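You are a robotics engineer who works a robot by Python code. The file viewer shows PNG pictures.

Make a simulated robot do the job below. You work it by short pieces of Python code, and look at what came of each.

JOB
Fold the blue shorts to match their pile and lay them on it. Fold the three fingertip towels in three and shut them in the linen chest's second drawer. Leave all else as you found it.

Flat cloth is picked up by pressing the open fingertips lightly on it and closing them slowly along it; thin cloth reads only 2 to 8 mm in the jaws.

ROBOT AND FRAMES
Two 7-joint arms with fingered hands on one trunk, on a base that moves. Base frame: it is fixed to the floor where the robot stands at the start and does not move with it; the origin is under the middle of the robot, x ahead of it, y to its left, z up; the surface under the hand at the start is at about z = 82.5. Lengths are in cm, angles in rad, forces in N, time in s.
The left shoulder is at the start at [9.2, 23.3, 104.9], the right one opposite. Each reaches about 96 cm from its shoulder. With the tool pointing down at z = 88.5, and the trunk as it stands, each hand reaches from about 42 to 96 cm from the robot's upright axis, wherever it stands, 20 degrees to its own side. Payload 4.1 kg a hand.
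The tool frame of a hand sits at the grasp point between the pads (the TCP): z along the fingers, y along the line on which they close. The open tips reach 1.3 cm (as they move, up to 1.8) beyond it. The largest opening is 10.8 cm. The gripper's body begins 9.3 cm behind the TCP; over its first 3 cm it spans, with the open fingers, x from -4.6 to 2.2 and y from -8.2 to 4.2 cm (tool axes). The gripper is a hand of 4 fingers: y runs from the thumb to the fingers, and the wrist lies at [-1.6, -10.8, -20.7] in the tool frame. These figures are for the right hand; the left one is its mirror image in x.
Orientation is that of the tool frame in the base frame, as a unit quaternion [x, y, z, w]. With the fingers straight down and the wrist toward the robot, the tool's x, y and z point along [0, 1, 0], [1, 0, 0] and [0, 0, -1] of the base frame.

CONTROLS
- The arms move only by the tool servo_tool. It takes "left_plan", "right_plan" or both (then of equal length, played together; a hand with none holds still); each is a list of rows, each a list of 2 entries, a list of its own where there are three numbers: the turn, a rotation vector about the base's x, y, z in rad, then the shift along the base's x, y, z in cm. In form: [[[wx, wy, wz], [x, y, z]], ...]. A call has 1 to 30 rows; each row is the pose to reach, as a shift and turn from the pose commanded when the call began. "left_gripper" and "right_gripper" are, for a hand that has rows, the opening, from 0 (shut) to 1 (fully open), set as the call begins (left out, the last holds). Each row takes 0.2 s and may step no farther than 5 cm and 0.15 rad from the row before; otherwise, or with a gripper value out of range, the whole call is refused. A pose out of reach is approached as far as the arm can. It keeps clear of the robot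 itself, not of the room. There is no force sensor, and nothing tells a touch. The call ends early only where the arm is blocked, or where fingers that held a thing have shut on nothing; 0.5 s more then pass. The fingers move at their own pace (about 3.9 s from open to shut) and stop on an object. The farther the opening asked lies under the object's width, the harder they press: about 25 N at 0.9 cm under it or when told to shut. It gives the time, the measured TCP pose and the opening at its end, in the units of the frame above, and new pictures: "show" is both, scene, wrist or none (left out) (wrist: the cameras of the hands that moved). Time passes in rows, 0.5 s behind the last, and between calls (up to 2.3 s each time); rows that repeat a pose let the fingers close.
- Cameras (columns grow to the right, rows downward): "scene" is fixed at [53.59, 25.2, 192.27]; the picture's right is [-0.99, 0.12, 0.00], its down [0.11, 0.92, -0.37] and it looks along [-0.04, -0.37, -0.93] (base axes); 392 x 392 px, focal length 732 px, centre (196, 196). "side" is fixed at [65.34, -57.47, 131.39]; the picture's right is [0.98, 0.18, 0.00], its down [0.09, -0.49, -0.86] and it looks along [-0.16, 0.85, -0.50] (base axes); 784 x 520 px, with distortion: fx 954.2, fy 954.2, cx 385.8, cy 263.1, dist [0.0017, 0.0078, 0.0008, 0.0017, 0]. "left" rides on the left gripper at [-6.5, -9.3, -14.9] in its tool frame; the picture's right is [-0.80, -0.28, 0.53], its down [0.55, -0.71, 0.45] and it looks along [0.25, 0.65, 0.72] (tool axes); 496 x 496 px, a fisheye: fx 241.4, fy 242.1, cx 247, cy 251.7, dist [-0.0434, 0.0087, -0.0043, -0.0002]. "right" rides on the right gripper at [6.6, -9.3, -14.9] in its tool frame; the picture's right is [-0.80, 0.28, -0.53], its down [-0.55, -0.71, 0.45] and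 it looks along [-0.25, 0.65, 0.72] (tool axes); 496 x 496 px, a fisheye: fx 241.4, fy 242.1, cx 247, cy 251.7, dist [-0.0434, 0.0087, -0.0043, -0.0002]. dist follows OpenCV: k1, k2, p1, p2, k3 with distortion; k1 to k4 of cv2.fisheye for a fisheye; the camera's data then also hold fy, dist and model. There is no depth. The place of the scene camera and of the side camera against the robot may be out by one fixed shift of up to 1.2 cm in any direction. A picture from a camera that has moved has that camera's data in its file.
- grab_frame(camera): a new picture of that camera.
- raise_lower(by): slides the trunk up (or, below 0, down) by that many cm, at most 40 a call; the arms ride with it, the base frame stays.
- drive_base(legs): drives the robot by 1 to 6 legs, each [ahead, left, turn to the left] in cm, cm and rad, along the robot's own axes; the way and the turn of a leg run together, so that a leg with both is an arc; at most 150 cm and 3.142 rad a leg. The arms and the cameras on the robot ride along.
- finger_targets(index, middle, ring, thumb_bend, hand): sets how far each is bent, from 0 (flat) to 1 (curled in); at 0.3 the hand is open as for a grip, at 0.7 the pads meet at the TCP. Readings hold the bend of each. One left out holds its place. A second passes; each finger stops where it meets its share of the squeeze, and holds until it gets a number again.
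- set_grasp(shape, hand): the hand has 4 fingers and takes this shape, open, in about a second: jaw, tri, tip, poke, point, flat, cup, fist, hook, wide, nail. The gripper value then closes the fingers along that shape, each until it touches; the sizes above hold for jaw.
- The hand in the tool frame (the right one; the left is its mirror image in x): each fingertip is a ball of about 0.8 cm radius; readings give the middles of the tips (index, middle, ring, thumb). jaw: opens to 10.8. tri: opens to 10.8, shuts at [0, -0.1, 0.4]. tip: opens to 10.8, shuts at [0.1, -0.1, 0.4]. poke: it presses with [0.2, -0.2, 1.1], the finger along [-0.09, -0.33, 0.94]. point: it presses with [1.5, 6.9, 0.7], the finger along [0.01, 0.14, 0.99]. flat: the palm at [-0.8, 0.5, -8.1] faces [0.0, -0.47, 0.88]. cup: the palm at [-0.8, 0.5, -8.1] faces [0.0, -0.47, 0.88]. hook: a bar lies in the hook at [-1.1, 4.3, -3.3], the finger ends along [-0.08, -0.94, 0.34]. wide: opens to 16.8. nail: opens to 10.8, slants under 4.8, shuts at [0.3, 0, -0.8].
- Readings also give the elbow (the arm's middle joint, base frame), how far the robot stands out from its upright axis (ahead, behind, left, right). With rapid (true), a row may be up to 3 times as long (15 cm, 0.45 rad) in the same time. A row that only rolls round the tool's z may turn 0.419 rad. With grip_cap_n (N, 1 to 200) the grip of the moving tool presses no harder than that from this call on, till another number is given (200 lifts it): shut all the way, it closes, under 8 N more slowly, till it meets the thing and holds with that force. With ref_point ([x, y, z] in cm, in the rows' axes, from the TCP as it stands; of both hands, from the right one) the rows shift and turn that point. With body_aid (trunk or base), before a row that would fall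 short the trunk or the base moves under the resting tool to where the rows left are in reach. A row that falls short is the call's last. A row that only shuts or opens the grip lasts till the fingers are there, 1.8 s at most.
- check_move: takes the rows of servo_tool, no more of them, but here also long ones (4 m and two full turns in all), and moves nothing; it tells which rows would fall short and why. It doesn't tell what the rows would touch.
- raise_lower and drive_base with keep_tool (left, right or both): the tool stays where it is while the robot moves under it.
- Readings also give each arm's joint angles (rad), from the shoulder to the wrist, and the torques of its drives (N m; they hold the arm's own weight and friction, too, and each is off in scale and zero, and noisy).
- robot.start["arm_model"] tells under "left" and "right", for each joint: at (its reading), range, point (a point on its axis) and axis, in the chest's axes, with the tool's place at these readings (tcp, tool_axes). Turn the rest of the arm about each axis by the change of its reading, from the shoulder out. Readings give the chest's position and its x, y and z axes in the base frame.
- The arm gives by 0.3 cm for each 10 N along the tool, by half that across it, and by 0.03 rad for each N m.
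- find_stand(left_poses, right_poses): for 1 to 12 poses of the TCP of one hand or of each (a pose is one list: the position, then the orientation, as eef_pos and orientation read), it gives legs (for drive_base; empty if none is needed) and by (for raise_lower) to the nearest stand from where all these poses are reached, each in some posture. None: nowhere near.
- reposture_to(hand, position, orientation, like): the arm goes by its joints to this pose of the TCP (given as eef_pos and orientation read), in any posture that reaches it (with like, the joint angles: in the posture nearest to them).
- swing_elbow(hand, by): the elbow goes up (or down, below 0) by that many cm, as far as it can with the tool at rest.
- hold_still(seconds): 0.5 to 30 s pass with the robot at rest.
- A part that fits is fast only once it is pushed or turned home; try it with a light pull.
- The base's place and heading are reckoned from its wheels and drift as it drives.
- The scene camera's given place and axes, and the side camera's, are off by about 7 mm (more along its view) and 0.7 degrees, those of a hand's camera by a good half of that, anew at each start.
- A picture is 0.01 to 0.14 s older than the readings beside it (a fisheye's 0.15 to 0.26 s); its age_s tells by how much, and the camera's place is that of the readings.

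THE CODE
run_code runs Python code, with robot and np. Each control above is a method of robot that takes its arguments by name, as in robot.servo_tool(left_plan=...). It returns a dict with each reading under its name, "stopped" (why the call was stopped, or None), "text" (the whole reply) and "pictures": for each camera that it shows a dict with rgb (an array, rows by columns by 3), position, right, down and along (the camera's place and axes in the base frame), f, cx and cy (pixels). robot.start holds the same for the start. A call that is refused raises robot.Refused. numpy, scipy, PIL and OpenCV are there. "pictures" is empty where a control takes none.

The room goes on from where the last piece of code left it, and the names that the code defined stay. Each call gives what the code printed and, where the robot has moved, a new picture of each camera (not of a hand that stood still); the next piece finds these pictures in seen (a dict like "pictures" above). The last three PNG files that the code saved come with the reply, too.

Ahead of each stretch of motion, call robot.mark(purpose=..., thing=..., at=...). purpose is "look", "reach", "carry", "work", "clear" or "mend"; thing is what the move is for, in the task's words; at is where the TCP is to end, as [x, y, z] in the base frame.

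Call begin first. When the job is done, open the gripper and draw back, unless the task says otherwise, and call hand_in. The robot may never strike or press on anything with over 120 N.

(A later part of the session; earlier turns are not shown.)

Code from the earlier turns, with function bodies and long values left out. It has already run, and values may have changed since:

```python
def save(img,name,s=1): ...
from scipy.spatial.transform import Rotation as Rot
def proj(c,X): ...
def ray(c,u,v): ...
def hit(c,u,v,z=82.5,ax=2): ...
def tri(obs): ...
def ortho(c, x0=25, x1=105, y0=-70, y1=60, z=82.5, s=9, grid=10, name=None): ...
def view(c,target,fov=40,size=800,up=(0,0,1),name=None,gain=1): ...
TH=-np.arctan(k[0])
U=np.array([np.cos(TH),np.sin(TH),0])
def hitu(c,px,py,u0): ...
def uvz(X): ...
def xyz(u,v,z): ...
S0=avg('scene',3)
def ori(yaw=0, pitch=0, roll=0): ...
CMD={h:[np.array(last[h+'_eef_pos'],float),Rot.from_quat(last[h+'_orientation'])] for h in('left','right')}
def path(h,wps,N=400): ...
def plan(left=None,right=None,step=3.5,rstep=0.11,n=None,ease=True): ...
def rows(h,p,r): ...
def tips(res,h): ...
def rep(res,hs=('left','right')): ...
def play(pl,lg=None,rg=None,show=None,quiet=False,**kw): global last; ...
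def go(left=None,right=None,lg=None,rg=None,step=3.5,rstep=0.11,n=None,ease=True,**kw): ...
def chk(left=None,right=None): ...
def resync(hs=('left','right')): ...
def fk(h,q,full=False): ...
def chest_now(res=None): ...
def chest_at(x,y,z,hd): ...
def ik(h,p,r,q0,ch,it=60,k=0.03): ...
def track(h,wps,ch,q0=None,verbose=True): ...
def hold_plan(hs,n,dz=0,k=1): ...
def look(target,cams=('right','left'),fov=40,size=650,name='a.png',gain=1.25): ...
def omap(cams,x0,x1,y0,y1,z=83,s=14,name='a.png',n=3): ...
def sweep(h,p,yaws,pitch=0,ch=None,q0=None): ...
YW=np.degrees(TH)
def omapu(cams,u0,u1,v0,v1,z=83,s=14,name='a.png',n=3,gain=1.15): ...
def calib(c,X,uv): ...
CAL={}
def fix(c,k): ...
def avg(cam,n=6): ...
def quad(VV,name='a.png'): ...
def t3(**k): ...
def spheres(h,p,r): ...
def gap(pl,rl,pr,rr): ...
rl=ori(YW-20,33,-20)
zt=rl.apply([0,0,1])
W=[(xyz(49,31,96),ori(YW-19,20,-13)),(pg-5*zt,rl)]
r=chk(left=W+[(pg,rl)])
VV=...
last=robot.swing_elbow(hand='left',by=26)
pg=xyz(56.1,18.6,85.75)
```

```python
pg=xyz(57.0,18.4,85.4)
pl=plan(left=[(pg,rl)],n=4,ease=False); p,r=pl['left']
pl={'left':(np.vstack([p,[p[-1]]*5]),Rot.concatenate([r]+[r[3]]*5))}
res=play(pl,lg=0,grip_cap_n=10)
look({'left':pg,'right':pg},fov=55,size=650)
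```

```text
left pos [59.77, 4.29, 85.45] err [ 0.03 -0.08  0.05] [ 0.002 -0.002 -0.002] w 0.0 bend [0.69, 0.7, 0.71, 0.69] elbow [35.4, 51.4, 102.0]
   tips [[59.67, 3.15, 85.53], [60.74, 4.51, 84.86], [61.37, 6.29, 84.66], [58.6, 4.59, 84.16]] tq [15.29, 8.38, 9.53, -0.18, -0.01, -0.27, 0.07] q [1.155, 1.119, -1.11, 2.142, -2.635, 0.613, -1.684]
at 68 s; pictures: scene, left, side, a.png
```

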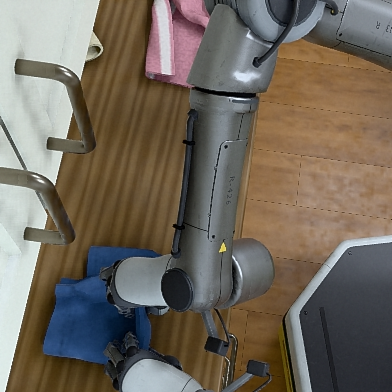

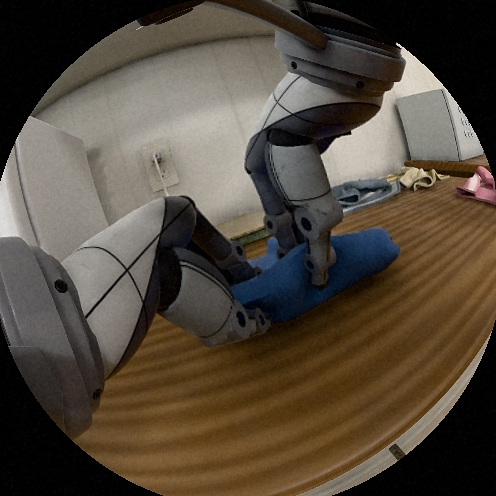

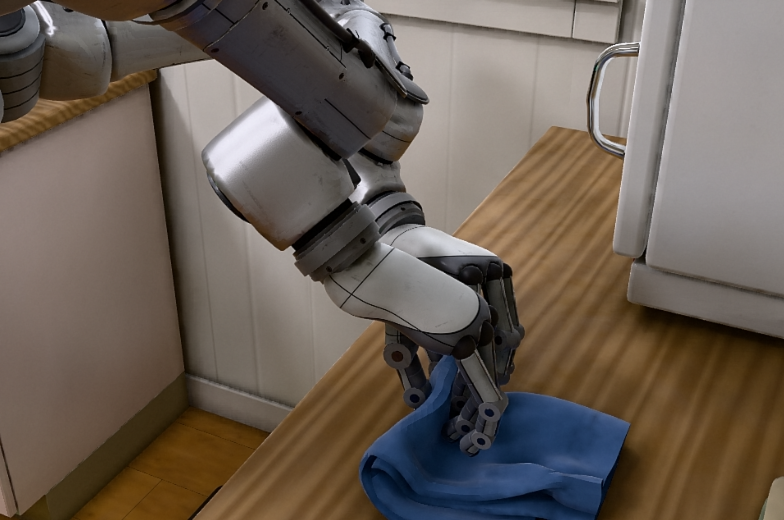

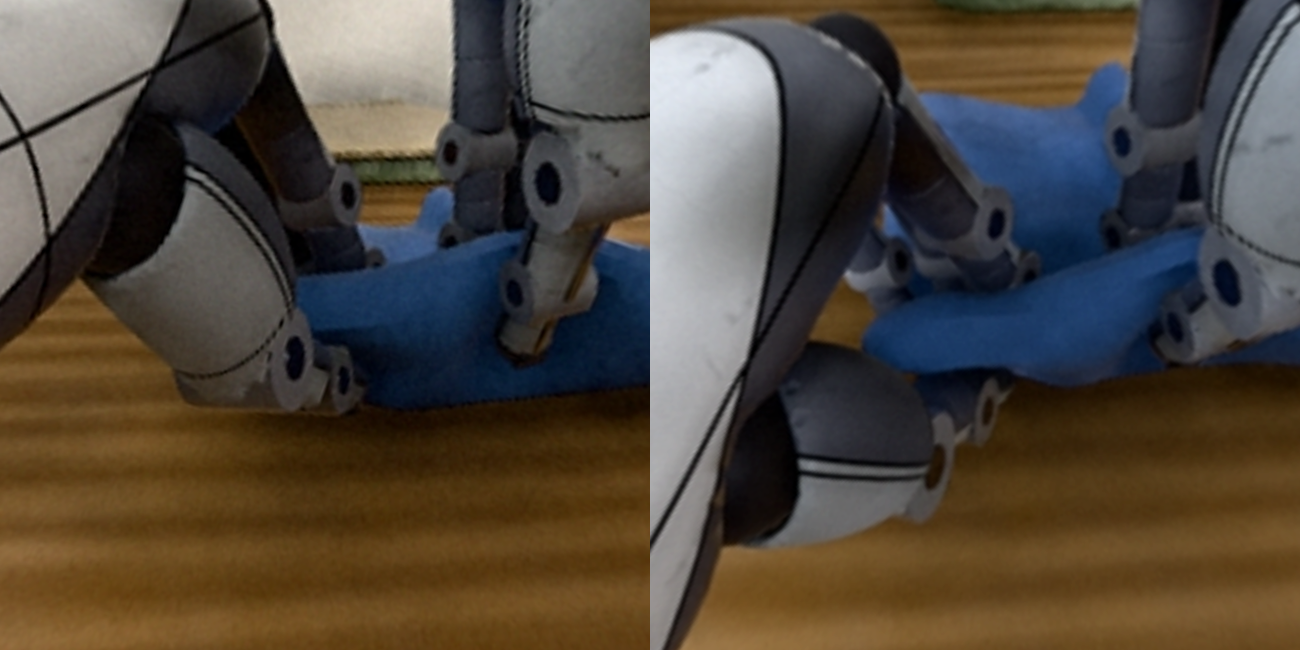

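```python
rr=ori(YW+17,33,18); pr=xyz(55.8,8.0,85.7)
print(gap(*CMD['left'],pr,rr),[round(gap(*CMD['left'],xyz(57.5-1.7*s,13-5*s,86.4),ori(YW+17*s,8+25*s,18*s)),1) for s in np.linspace(0,1,6)])
W=[(xyz(56.8,12.3,86.4),ori(YW+5,12,5)),(xyz(55.8,10,86.2),ori(YW+12,24,13)),(pr,rr)]
r=chk(right=W)
if 'short' not in r['text']:
    robot.mark(purpose='reach',thing='blue shorts',at=pr.round(1).tolist())
    pl=plan(right=W,n=8); hp=hold_plan(['right'],4)
    pl={h:(np.vstack([hp[h][0],pl[h][0]]),Rot.concatenate([hp[h][1],pl[h][1]])) for h in pl}
    res=play(pl,rg=0.45,grip_cap_n=10)
    C={k:avg(k,3) for k in('left','right','scene','side')}
    t=xyz(57,10,85)
    VV={'left':view(C['left'],t,55,650,gain=1.3),'right':view(C['right'],t,60,650,gain=1.3),'scene':view(C['scene'],t+5*U,15,650,up=U,gain=1.2),'side':view(C['side'],t,20,650,gain=1.2)}
    quad(VV)
```

```text
6.673259006744928 [np.float64(1.7), np.float64(1.5), np.float64(2.1), np.float64(3.7), np.float64(5.6), np.float64(6.7)]
every row is in reach
right fingertips at the last pose, as now bent (base frame): [[56.2, -4.5, 85.8], [56.6, -6.1, 85.2], [58.3, -8.3, 86.3], [54.7, -5.2, 84.5]]
right pos [55.97, -5.5, 85.8] err [-0.14 -0.05  0.1 ] [ 0.    -0.001 -0.003] w 4.65 bend [0.52, 0.52, 0.52, 0.53] elbow [41.9, -28.9, 124.5]
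   tips [[58.87, -5.04, 87.21], [58.91, -6.74, 86.85], [58.92, -8.58, 86.62], [53.46, -5.28, 83.83]] tq [17.68, 6.11, 4.74, 0.41, -0.6, 1.09, 0.16] q [2.068, 0.668, -2.065, 2.4, -2.765, 1.484, -0.401]
at 72 s; pictures: scene, right, side, a.png
```

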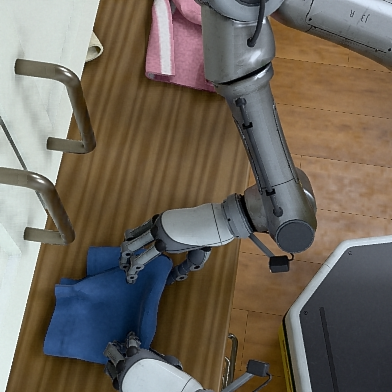

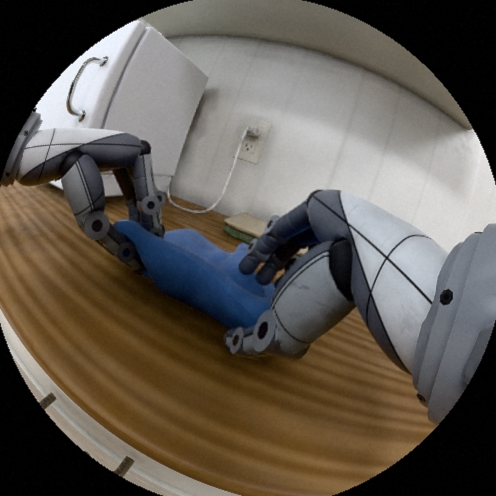

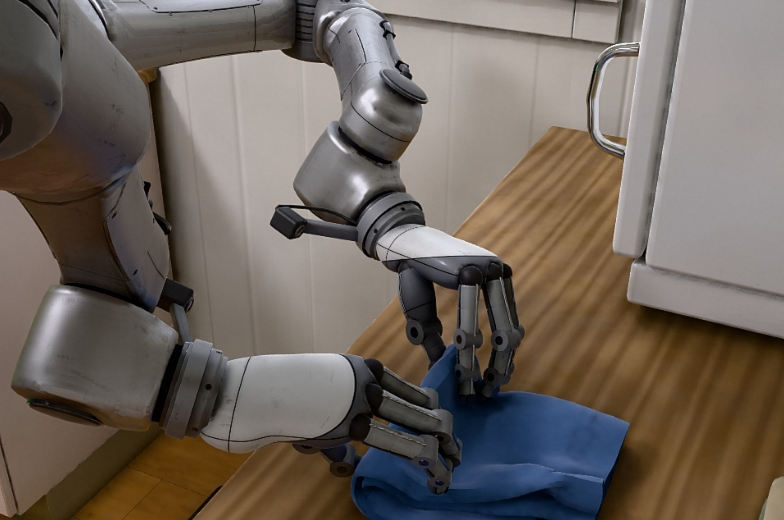

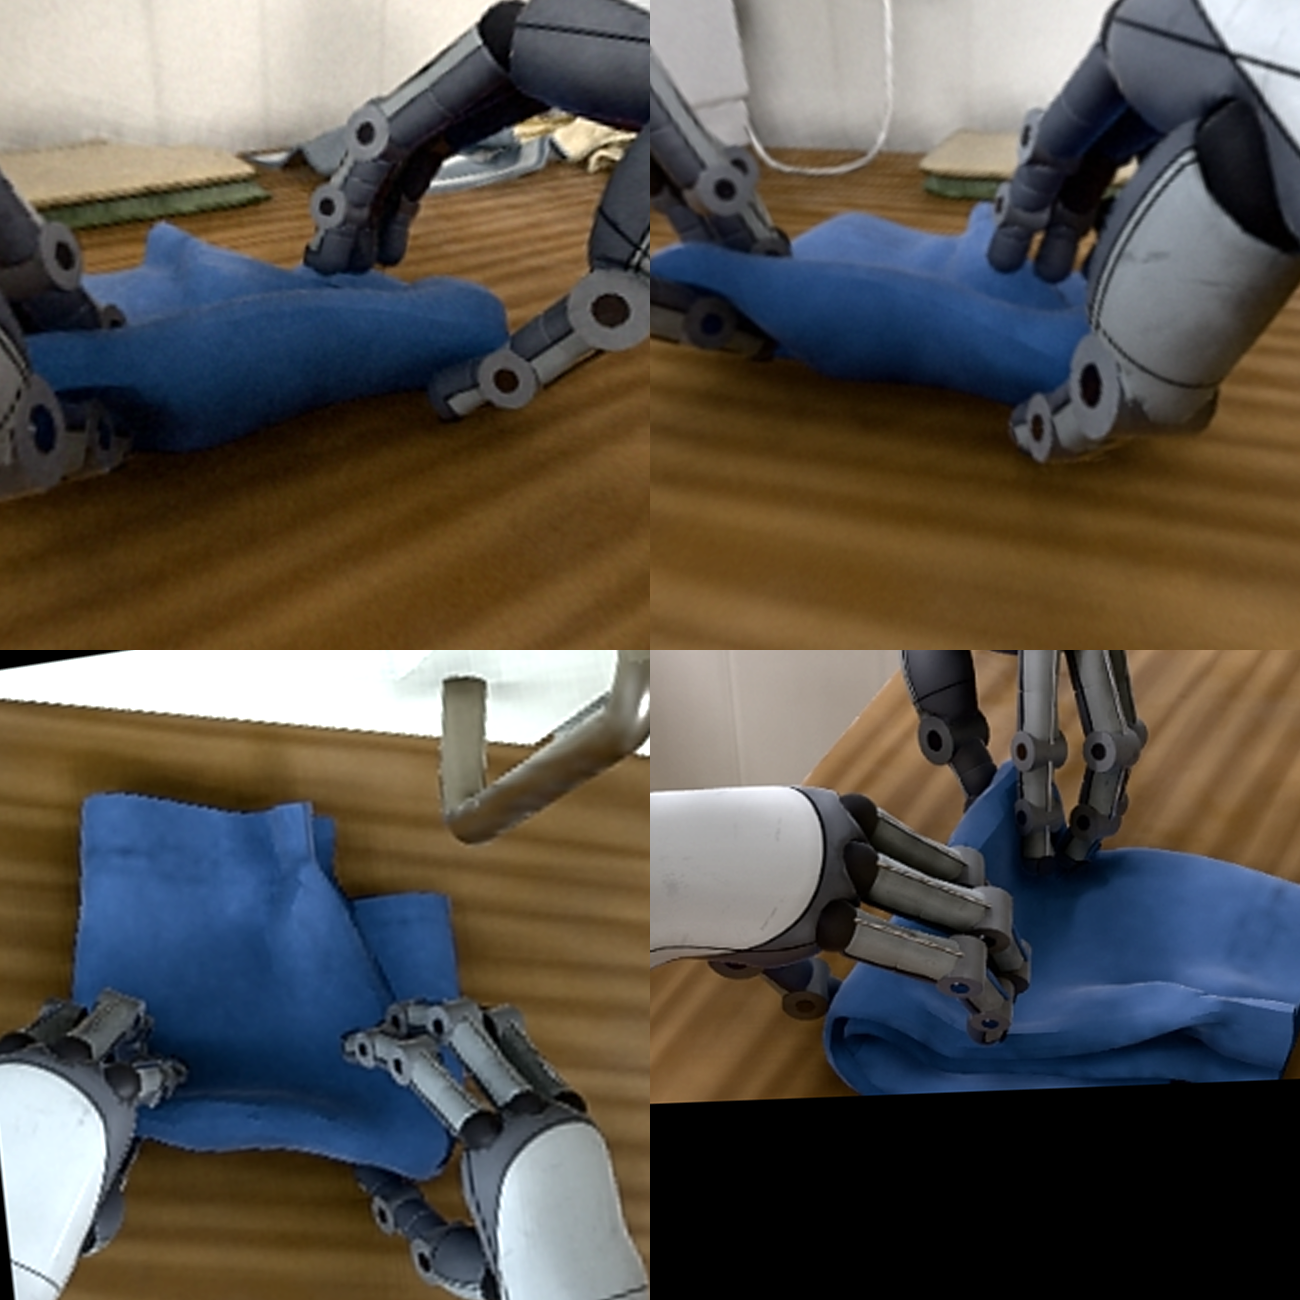

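```python
def close_to(d,n=9,k=4,cap=10,g=0):
    pl=plan(**{h:[w] for h,w in d.items()},n=k,ease=False); out={}
    for h,(p,r) in pl.items():
        m=n-len(p); out[h]=(np.vstack([p]+[p[-1:]]*m),Rot.concatenate([r]+[r[len(p)-1]]*m))
    return play(out,lg=g if 'left' in d else None,rg=g if 'right' in d else None,grip_cap_n=cap)
res=close_to({'right':(xyz(56.6,7.8,85.15),rr)})
look({'left':CMD['right'][0],'right':CMD['right'][0]},fov=55,size=650)
# plan for the pile
for yawoff,roll,pitch in [(17,18,33),(17,10,40),(20,5,40)]:
    rl2=ori(YW-yawoff-3,pitch,-roll-2); rr2=ori(YW+yawoff,pitch,roll)
    print(yawoff,roll,pitch,gap(xyz(93,15.6,99),rl2,xyz(93,5,99),rr2))
    track('left',[(xyz(70,16,100),rl2),(xyz(85,15.6,101),rl2),(xyz(94,15.6,99.5),rl2),(xyz(91,15.6,93),rl2),(xyz(84,15.6,87),rl2)],chest_now())
    track('right',[(xyz(70,5,100),rr2),(xyz(94,5,99.5),rr2),(xyz(84,5,87),rr2)],chest_now())
```

```text
right pos [56.74, -5.9, 85.23] err [-0.1  -0.07  0.08] [-0.001  0.001 -0.003] w 0.0 bend [0.68, 0.7, 0.71, 0.7] elbow [42.1, -29.3, 124.1]
   tips [[57.34, -4.84, 85.39], [57.57, -6.78, 84.7], [56.98, -8.51, 84.4], [55.86, -5.48, 83.97]] tq [17.88, 6.23, 4.25, 0.53, -0.65, 0.88, 0.19] q [2.054, 0.675, -2.08, 2.382, -2.787, 1.466, -0.407]
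17 18 33 6.790792082833878
   [ 72.  -1. 100.] err 0.0 marg 0.86 j5 q [ 1.7   0.98 -1.46  1.61 -2.    0.36 -2.01] elb [ 41.  43. 116.]
   [ 86.  -5. 101.] err 2.8 marg 0.03 j7 q [ 1.45  0.54 -0.95  0.86 -1.53  0.55 -2.97] elb [ 47.  31. 104.]
   [ 95.  -7. 100.] err 33.4 marg 0.03 j7 q [ 1.63  0.16 -2.16  0.06  0.38  0.62 -2.97] elb [ 47.  16. 103.]
   [92. -6. 93.] err 27.8 marg 0.03 j7 q [ 1.44  0.23 -0.74  0.26 -1.2   0.55 -2.97] elb [ 47.  20. 100.]
   [85. -5. 87.] err 5.6 marg 0.03 j7 q [ 1.24  0.51 -0.98  0.92 -1.56  0.37 -2.97] elb [46. 32. 95.]
   [ 69. -12. 100.] err 0.0 marg 0.40 j5 q [ 1.73  1.17 -1.41  2.   -2.46  1.01 -1.37] elb [ 36. -48. 118.]
   [ 93. -17. 100.] err 0.0 marg 0.89 j7 q [ 1.7   0.86 -1.63  0.95 -1.86  0.36 -2.11] elb [ 43. -39. 114.]
   [ 83. -15.  87.] err 0.0 marg 0.21 j5 q [ 1.29  0.95 -1.15  1.53 -2.65  0.73 -1.65] elb [ 40. -46. 103.]
17 10 40 5.680043860741717
   [ 72.  -1. 100.] err 0.0 marg 0.50 j5 q [ 1.46  0.95 -1.11  1.73 -2.37  0.59 -1.99] elb [ 41.  44. 109.]
   [ 86.  -5. 101.] err 0.0 marg 0.18 j7 q [ 1.58  0.65 -1.32  0.99 -1.57  0.25 -2.82] elb [ 46.  33. 109.]
   [ 95.  -7. 100.] err 40.0 marg 0.03 j7 q [ 1.58  0.23 -1.57  0.19 -0.11  0.4  -2.97] elb [ 47.  18. 103.]
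   [92. -6. 93.] err 23.5 marg 0.03 j7 q [ 1.32  0.28 -0.63  0.53 -1.53  0.4  -2.97] elb [47. 23. 97.]
   [85. -5. 87.] err 0.0 marg 0.63 j5 q [ 1.44  0.61 -1.36  1.06 -2.23  0.14 -2.22] elb [ 46.  33. 103.]
   [ 69. -12. 100.] err 0.0 marg 0.23 j5 q [ 1.77  1.13 -1.47  2.08 -2.63  1.16 -1.33] elb [ 37. -46. 118.]
   [ 93. -17. 100.] err 0.0 marg 0.44 j5 q [ 1.67  0.86 -1.51  1.1  -2.42  0.5  -1.78] elb [ 43. -39. 114.]
   [ 83. -15.  87.] err 3.4 marg 0.03 j5 q [ 1.27  0.93 -1.16  1.62 -2.83  0.85 -1.58] elb [ 41. -45. 102.]
20 5 40 6.4872183174131965
   [ 72.  -1. 100.] err 0.0 marg 0.53 j5 q [ 1.52  0.96 -1.2   1.72 -2.33  0.52 -2.07] elb [ 41.  44. 110.]
   [ 86.  -5. 101.] err 0.0 marg 0.46 j3 q [ 2.01  0.56 -2.11  1.   -2.1  -0.11 -1.68] elb [ 44.  26. 122.]
   [ 95.  -7. 100.] err 2.1 marg 0.03 j5 q [ 1.79  0.12 -2.17  0.11 -2.83 -0.46 -0.79] elb [ 46.  12. 109.]
   [92. -6. 93.] err 0.0 marg 0.38 j3 q [ 1.83  0.32 -2.18  0.58 -2.29 -0.25 -1.43] elb [ 47.  19. 112.]
   [85. -5. 87.] err 0.0 marg 0.69 j5 q [ 1.52  0.61 -1.51  1.04 -2.17  0.06 -2.25] elb [ 47.  32. 106.]
   [ 69. -12. 100.] err 0.0 marg 0.24 j5 q [ 1.75  1.14 -1.44  2.07 -2.63  1.12 -1.46] elb [ 37. -47. 118.]
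   [ 93. -17. 100.] err 0.0 marg 0.50 j5 q [ 1.68  0.86 -1.54  1.08 -2.36  0.45 -1.91] elb [ 43. -39. 114.]
   [ 83. -15.  87.] err 2.1 marg 0.03 j5 q [ 1.22  0.92 -1.08  1.6  -2.83  0.82 -1.77] elb [ 40. -45. 101.]
at 75 s; pictures: scene, right, side, a.png
```

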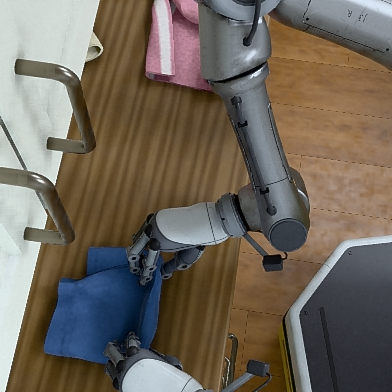

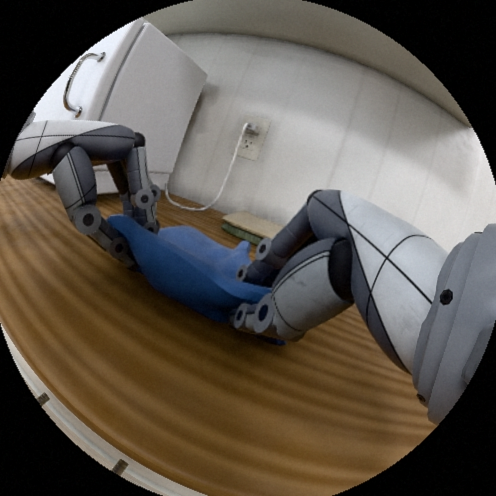

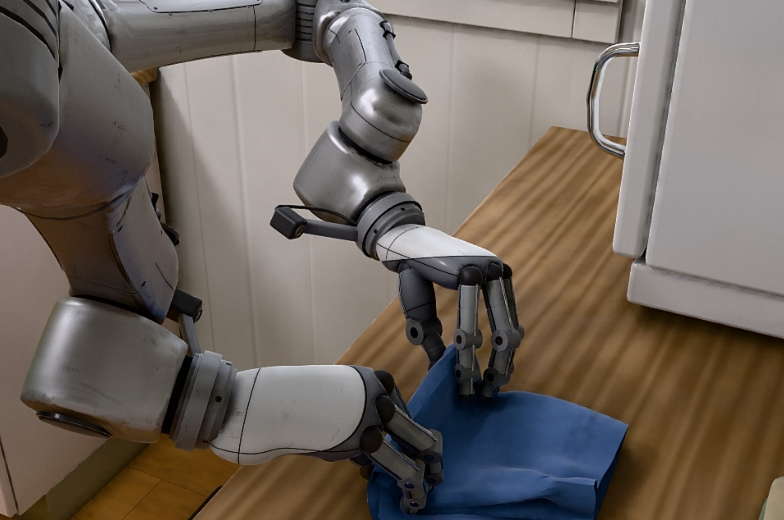

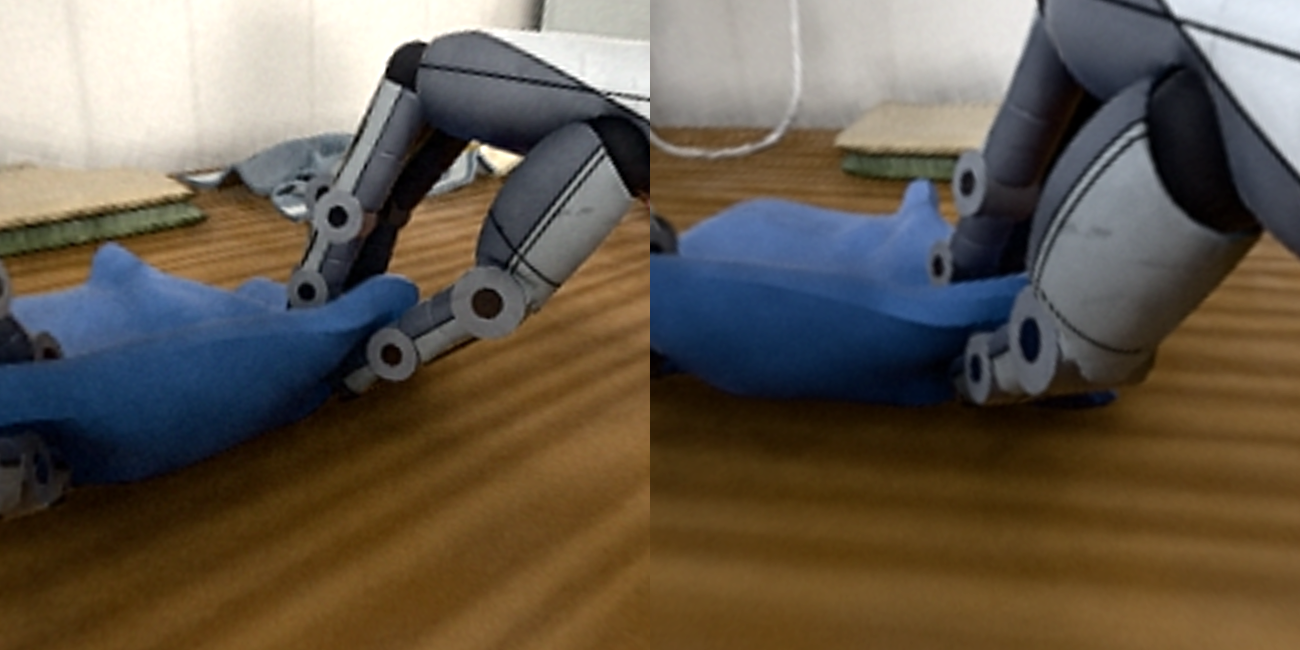

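```python
for bu,bv in [(5,0),(5,-5),(4,-8)]:
    b=xyz(bu,bv,0); ch=chest_at(b[0]+0.7,b[1],102.5,YW)
    print('base',bu,bv)
    rl2=ori(YW-18,35,-15); rr2=ori(YW+17,35,15)
    track('left',[(xyz(62,17,100),rl2),(xyz(75,16,101),rl2),(xyz(85,15.6,101),rl2),(xyz(94,15.6,99.5),rl2),(xyz(91,15.6,93),rl2),(xyz(84,15.6,87),rl2)],ch)
    track('right',[(xyz(62,6,100),rr2),(xyz(94,5,99.5),rr2),(xyz(84,5,87),rr2)],ch)
```

```text
base 5 0
   [ 64.   2. 100.] err 0.0 marg 0.20 j4 q [ 1.12  1.47 -0.71  2.32 -2.27  0.88 -1.8 ] elb [ 43.  49. 109.]
   [ 77.  -2. 101.] err 0.0 marg 0.62 j4 q [ 1.37  1.29 -1.04  1.89 -2.22  0.68 -1.97] elb [ 49.  43. 110.]
   [ 86.  -5. 101.] err 0.0 marg 0.82 j5 q [ 1.63  1.15 -1.45  1.5  -2.04  0.4  -2.09] elb [ 52.  37. 115.]
   [ 95.  -7. 100.] err 0.0 marg 0.26 j7 q [ 1.5   0.93 -1.32  1.06 -1.57  0.33 -2.74] elb [ 56.  31. 109.]
   [92. -6. 93.] err 0.0 marg 0.82 j5 q [ 1.58  0.99 -1.58  1.25 -2.05  0.21 -2.09] elb [ 55.  32. 112.]
   [85. -5. 87.] err 0.0 marg 0.44 j5 q [ 1.12  1.03 -1.    1.58 -2.42  0.49 -2.08] elb [ 53.  38. 100.]
   [ 62.  -9. 100.] err 0.0 marg 0.31 j4 q [ 1.98  0.83 -1.49  2.2  -2.48  1.25 -1.1 ] elb [ 36. -44. 124.]
   [ 93. -17. 100.] err 0.0 marg 0.82 j5 q [ 1.82  0.56 -1.67  0.95 -2.04  0.38 -1.89] elb [ 43. -38. 116.]
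   [ 83. -15.  87.] err 0.0 marg 0.11 j5 q [ 1.45  0.67 -1.29  1.52 -2.75  0.79 -1.55] elb [ 41. -46. 104.]
base 5 -5
   [ 64.   2. 100.] err 0.0 marg 0.24 j4 q [ 1.08  1.65 -0.77  2.27 -2.19  0.66 -1.87] elb [ 37.  47. 112.]
   [ 77.  -2. 101.] err 0.0 marg 0.66 j4 q [ 1.38  1.41 -1.13  1.85 -2.09  0.53 -2.08] elb [ 45.  41. 112.]
   [ 86.  -5. 101.] err 0.0 marg 0.68 j7 q [ 1.66  1.23 -1.56  1.46 -1.79  0.27 -2.32] elb [ 49.  34. 116.]
   [ 95.  -7. 100.] err 0.4 marg 0.03 j7 q [ 1.33  0.95 -1.03  1.04 -1.54  0.44 -2.97] elb [ 54.  28. 105.]
   [92. -6. 93.] err 0.0 marg 0.28 j7 q [ 1.4   1.05 -1.38  1.2  -1.58  0.2  -2.72] elb [ 53.  31. 107.]
   [85. -5. 87.] err 0.0 marg 0.56 j5 q [ 1.16  1.14 -1.1   1.54 -2.3   0.35 -2.13] elb [ 50.  36. 102.]
   [ 62.  -9. 100.] err 0.0 marg 0.40 j5 q [ 2.08  0.68 -1.56  2.1  -2.46  1.25 -1.01] elb [ 37. -43. 126.]
   [ 93. -17. 100.] err 0.0 marg 0.81 j4 q [ 1.85  0.45 -1.69  0.85 -2.01  0.39 -1.88] elb [ 43. -39. 116.]
   [ 83. -15.  87.] err 0.0 marg 0.11 j5 q [ 1.6   0.56 -1.47  1.44 -2.75  0.79 -1.36] elb [ 43. -45. 108.]
base 4 -8
   [ 64.   2. 100.] err 0.0 marg 0.31 j4 q [ 1.14  1.72 -0.9   2.2  -2.13  0.51 -1.94] elb [ 33.  46. 113.]
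   [ 77.  -2. 101.] err 0.0 marg 0.73 j4 q [ 1.46  1.46 -1.28  1.79 -1.97  0.41 -2.19] elb [ 42.  39. 113.]
   [ 86.  -5. 101.] err 0.0 marg 0.34 j7 q [ 1.47  1.24 -1.33  1.39 -1.59  0.32 -2.66] elb [ 48.  33. 111.]
   [ 95.  -7. 100.] err 6.7 marg 0.03 j7 q [ 1.24  0.89 -0.81  0.95 -1.55  0.54 -2.97] elb [ 53.  25. 102.]
   [92. -6. 93.] err 1.9 marg 0.03 j7 q [ 1.17  0.99 -0.97  1.13 -1.55  0.37 -2.97] elb [ 51.  29. 100.]
   [85. -5. 87.] err 0.0 marg 0.68 j5 q [ 1.26  1.18 -1.29  1.47 -2.18  0.21 -2.16] elb [ 48.  34. 105.]
   [ 62.  -9. 100.] err 0.0 marg 0.42 j5 q [ 2.11  0.6  -1.59  2.01 -2.44  1.22 -0.99] elb [ 36. -43. 127.]
   [ 93. -17. 100.] err 0.0 marg 0.65 j4 q [ 1.83  0.34 -1.68  0.69 -1.88  0.38 -2.03] elb [ 43. -38. 114.]
   [ 83. -15.  87.] err 0.0 marg 0.15 j5 q [ 1.69  0.46 -1.58  1.33 -2.72  0.75 -1.27] elb [ 42. -44. 110.]
at 75 s; pictures: none, as the robot has not moved
```

```python
b=xyz(4.5,-3,0); ch=chest_at(b[0]+0.7,b[1],102.5,YW)
rl2=ori(YW-9,35,-14); rr2=ori(YW+19,33,17)
print(gap(xyz(93,15.6,99),rl2,xyz(93,5,99),rr2))
def fr_clear(h,wps,ch,q0=None):
    q=np.array(q0 if q0 is not None else last[h+'_joint angles'])
    for p,r in wps:
        q,err,marg,pts=ik(h,p,r,q,ch,40)
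        a,b_=uvz(pts[3]),uvz(pts[5]); S=a+np.linspace(0,1,20)[:,None]*(b_-a)
        d=np.linalg.norm(np.maximum(0,np.c_[64-S[:,0],40-S[:,1],S[:,2]-118]),axis=1).min()
        print(uvz(p).round(0),'err %.1f marg %.2f j%d'%(err,marg.min(),marg.argmin()+1),q.round(2),'elb',a.round(0),'wr',b_.round(0),'fridge %.1f'%d)
fr_clear('left',[(xyz(62,17,100),rl2),(xyz(75,16,101),rl2),(xyz(85,15.6,101),rl2),(xyz(94,15.6,99.5),rl2),(xyz(91,15.6,93),rl2),(xyz(84,15.6,87),rl2)],ch)
robot.mark(purpose='carry',thing='blue shorts',at=xyz(84,15.6,87).round(1).tolist())
res=go(left=[(xyz(58,18.5,90),ori(YW-17,33,-18)),(xyz(62,18.6,97),ori(YW-12,34,-15)),(xyz(66,18.6,101),rl2)],right=[(xyz(57.8,7.8,90),rr),(xyz(62,7.8,97),rr2),(xyz(66,7.8,101),rr2)],step=2.4)
C={k:avg(k,3) for k in('left','right','scene','side')}
t=xyz(68,13,95)
VV={'left':view(C['left'],t,75,650,gain=1.3),'right':view(C['right'],t,75,650,gain=1.3),'scene':view(C['scene'],t,18,650,up=U,gain=1.2),'side':view(C['side'],t,26,650,gain=1.2)}
quad(VV)
```

```text
4.5488667262611315
[ 62.  17. 100.] err 0.0 marg 0.16 j4 [ 1.13  1.48 -0.69  2.36 -2.34  1.05 -1.7 ] elb [ 30.  55. 109.] wr [ 42.  24. 110.] fridge 26.1
[ 75.  16. 101.] err 0.0 marg 0.52 j5 [ 1.34  1.3  -0.98  1.94 -2.34  0.87 -1.85] elb [ 37.  51. 110.] wr [ 55.  23. 111.] fridge 16.6
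[ 85.  16. 101.] err 0.0 marg 0.60 j5 [ 1.55  1.16 -1.29  1.56 -2.26  0.63 -1.92] elb [ 41.  46. 113.] wr [ 65.  23. 111.] fridge 11.4
[ 94.  16. 100.] err 0.0 marg 0.90 j5 [ 1.7   0.96 -1.62  1.13 -1.97  0.33 -2.1 ] elb [ 46.  39. 115.] wr [ 74.  23. 110.] fridge 9.7
[91. 16. 93.] err 0.0 marg 0.50 j5 [ 1.45  1.   -1.31  1.33 -2.36  0.48 -1.92] elb [ 45.  43. 108.] wr [ 71.  23. 103.] fridge 9.2
[84. 16. 87.] err 0.0 marg 0.26 j5 [ 1.07  1.03 -0.9   1.65 -2.6   0.69 -1.94] elb [41. 47. 98.] wr [64. 23. 97.] fridge 11.6
left pos [68.53, 2.4, 101.06] err [ 0.   -0.04  0.06] [ 0.003 -0.004 -0.   ] w 0.0 bend [0.69, 0.69, 0.71, 0.69] elbow [39.6, 45.7, 111.6]
   tips [[68.59, 1.2, 101.06], [69.8, 2.89, 100.69], [69.72, 4.74, 100.42], [67.49, 2.55, 99.97]] tq [17.89, 7.16, 10.67, -2.44, -0.82, -0.25, 0.01] q [1.522, 1.03, -1.103, 1.915, -2.382, 0.867, -1.791]
right pos [65.87, -8.08, 101.04] err [-0.1  -0.02  0.04] [ 0.005  0.002 -0.005] w 0.0 bend [0.69, 0.7, 0.71, 0.7] elbow [32.2, -36.8, 133.1]
   tips [[66.21, -7.27, 101.16], [66.7, -8.93, 100.65], [66.19, -10.77, 100.29], [64.73, -7.79, 99.9]] tq [16.81, 3.13, 5.62, -3.99, -0.98, 0.83, 0.15] q [2.36, 0.958, -2.122, 2.093, -2.51, 0.864, -0.791]
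at 79 s; pictures: scene, right, left, side, a.png
```

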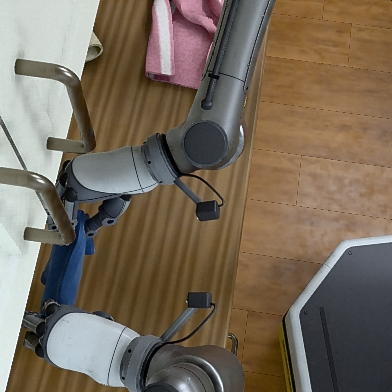

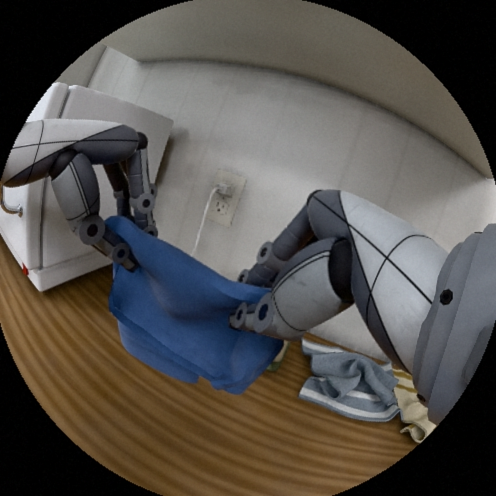

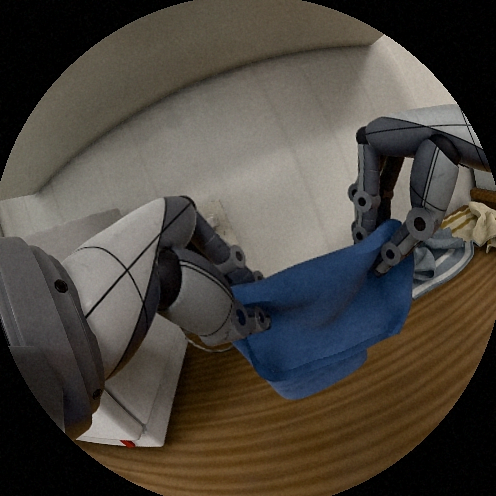

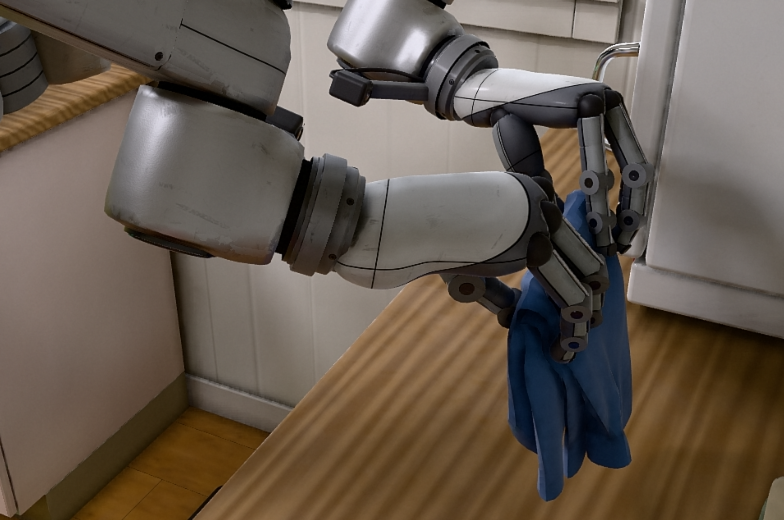

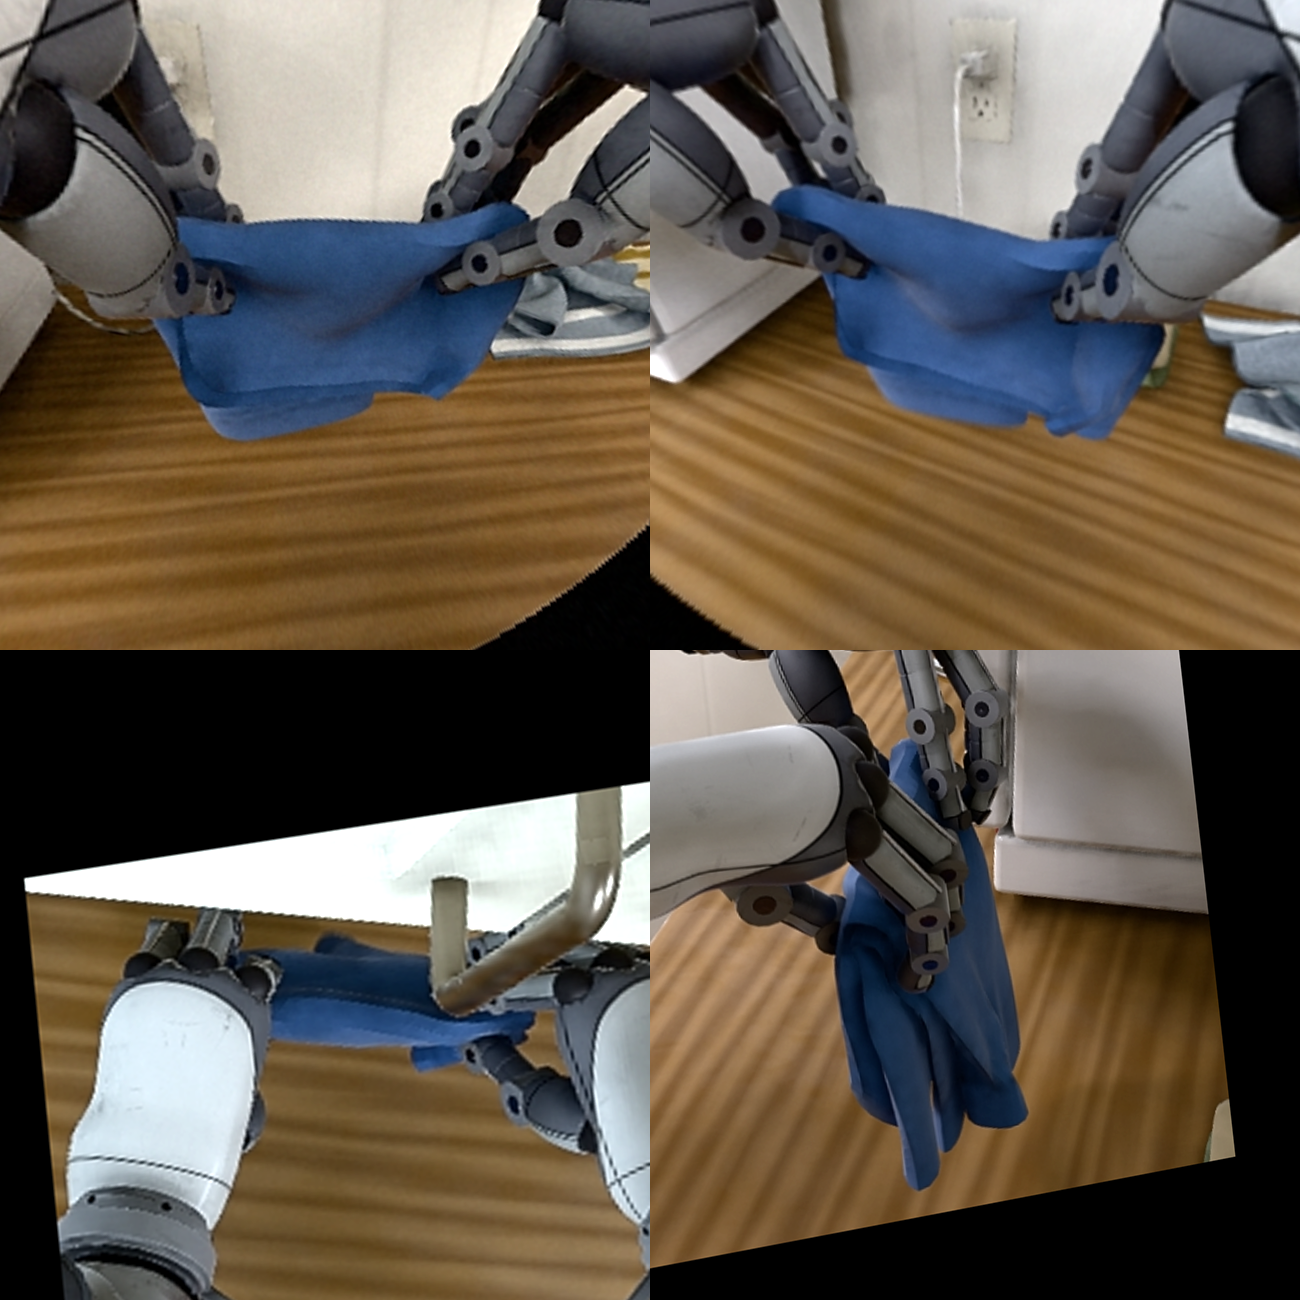

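```python
last=robot.drive_base(legs=[[4.4,-3.5,TH-0.005]],keep_tool='both'); print(last['text']); rep(last)
```

```text
t: 82.1
left_eef_pos: [68.6, 2.18, 100.98]
left_orientation: [0.77, 0.552, 0.07, 0.312]
left_grip_width: 0.0
left_shape: jaw
left_bend: [0.69, 0.69, 0.71, 0.69]
left_fingertips: [[-1.05, 0.28, 0.51], [1.0, 0.72, 0.68], [2.7, 0.16, 0.11], [0.0, -1.48, 0.33]]
left_joint angles: [1.401, 1.55, -1.045, 2.241, -2.339, 0.874, -1.674]
left_joint torques: [12.36, 7.3, 9.39, -2.91, -0.99, -0.09, 0.03]
left_elbow: [41.2, 45.9, 114.0]
right_eef_pos: [65.9, -8.29, 101.08]
right_orientation: [0.672, 0.671, 0.302, 0.085]
right_grip_width: 0.0
right_shape: jaw
right_bend: [0.69, 0.7, 0.71, 0.7]
right_fingertips: [[0.78, 0.28, 0.32], [-0.99, 0.58, 0.49], [-2.81, 0.12, -0.03], [0.03, -1.59, 0.41]]
right_joint angles: [2.363, 0.632, -1.927, 1.969, -2.447, 0.859, -0.761]
right_joint torques: [17.7, 9.97, 5.11, -4.33, -0.92, 0.96, 0.13]
right_elbow: [32.3, -36.4, 133.7]
trunk travel left (down, up): [-53.4, 40.6]
robot x, y, heading: [4.04, -4.22, -0.248]
stands out: [65.0, 29.0, 65.0, 32.0]
chest position: [4.37, -3.97, 102.67]
chest axes: [[0.9694, -0.2455, -0.0037], [0.2455, 0.9694, -0.0016], [0.004, 0.0007, 1.0]]
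left pos [68.6, 2.18, 100.98] err [ 0.07 -0.26 -0.02] [ 0.005 -0.003 -0.006] w 0.0 bend [0.69, 0.69, 0.71, 0.69] elbow [41.2, 45.9, 114.0]
   tips [[68.66, 0.98, 100.98], [69.87, 2.66, 100.6], [69.81, 4.52, 100.34], [67.56, 2.34, 99.89]] tq [12.36, 7.3, 9.39, -2.91, -0.99, -0.09, 0.03] q [1.401, 1.55, -1.045, 2.241, -2.339, 0.874, -1.674]
right pos [65.9, -8.29, 101.08] err [-0.07 -0.23  0.08] [-0.001  0.002 -0.005] w 0.0 bend [0.69, 0.7, 0.71, 0.7] elbow [32.3, -36.4, 133.7]
   tips [[66.24, -7.48, 101.2], [66.73, -9.14, 100.7], [66.22, -10.99, 100.35], [64.76, -8.01, 99.93]] tq [17.7, 9.97, 5.11, -4.33, -0.92, 0.96, 0.13] q [2.363, 0.632, -1.927, 1.969, -2.447, 0.859, -0.761]
at 82 s; pictures: scene, side
```

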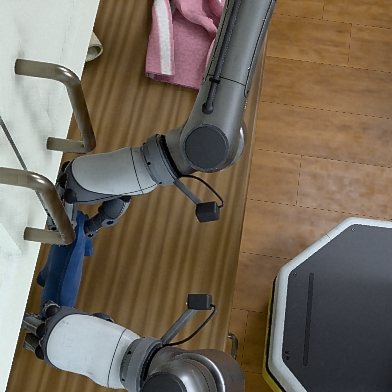

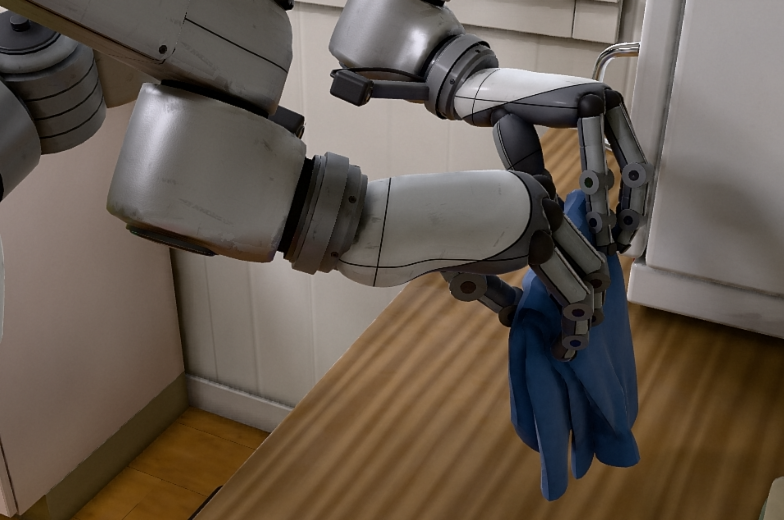

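```python
for h in CMD: CMD[h][0]=CMD[h][0]+np.array([0.04,-0.22,0])
Wl=[(xyz(78,16.8,101.7),rl2),(xyz(90,15.7,101),rl2)]; Wr=[(xyz(78,6.0,101.7),rr2),(xyz(90,4.9,101),rr2)]
r=chk(left=Wl+[(xyz(94,15.7,99),rl2),(xyz(91,15.7,93),rl2),(xyz(84,15.7,87),rl2)],right=Wr+[(xyz(94,4.9,99),rr2),(xyz(91,4.9,93),rr2),(xyz(84,4.9,87),rr2)])
if 'short' not in r['text']:
    res=go(left=Wl,right=Wr,step=2.6)
    C={k:avg(k,4) for k in('left','right')}
    t=xyz(91,10,91)
    VV={'left':view(C['left'],t,75,800,gain=1.3),'right':view(C['right'],t,75,800,gain=1.3)}
    quad(VV)
```

```text
every row is in reach
left fingertips at the last pose, as now bent (base frame): [[85.4, -5.9, 87.0], [86.6, -4.3, 86.7], [86.5, -2.4, 86.4], [84.3, -4.6, 85.9]]
right fingertips at the last pose, as now bent (base frame): [[83.1, -14.4, 87.2], [83.5, -16.1, 86.7], [83.0, -17.9, 86.3], [81.6, -14.9, 85.9]]
left pos [91.15, -6.12, 100.96] err [-0.01 -0.05 -0.04] [ 0.008 -0.004 -0.008] w 0.0 bend [0.69, 0.69, 0.71, 0.69] elbow [53.0, 32.3, 110.8]
   tips [[91.2, -7.32, 100.95], [92.42, -5.64, 100.59], [92.36, -3.78, 100.33], [90.11, -5.96, 99.87]] tq [19.62, 10.47, 10.53, -2.19, 0.05, -0.44, 0.04] q [1.494, 1.075, -1.196, 1.368, -2.161, 0.579, -2.14]
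right pos [88.53, -16.62, 101.05] err [-0.07 -0.06  0.05] [ 0.002  0.002 -0.005] w 0.0 bend [0.69, 0.7, 0.71, 0.7] elbow [39.2, -30.5, 126.6]
   tips [[89.01, -15.7, 101.01], [89.36, -17.47, 100.67], [88.85, -19.31, 100.31], [87.39, -16.33, 99.9]] tq [25.4, 12.62, 1.66, -7.04, -0.49, 0.63, 0.07] q [2.22, 0.37, -2.356, 1.07, -2.117, 0.122, -1.058]
at 86 s; pictures: scene, right, left, side, a.png
```

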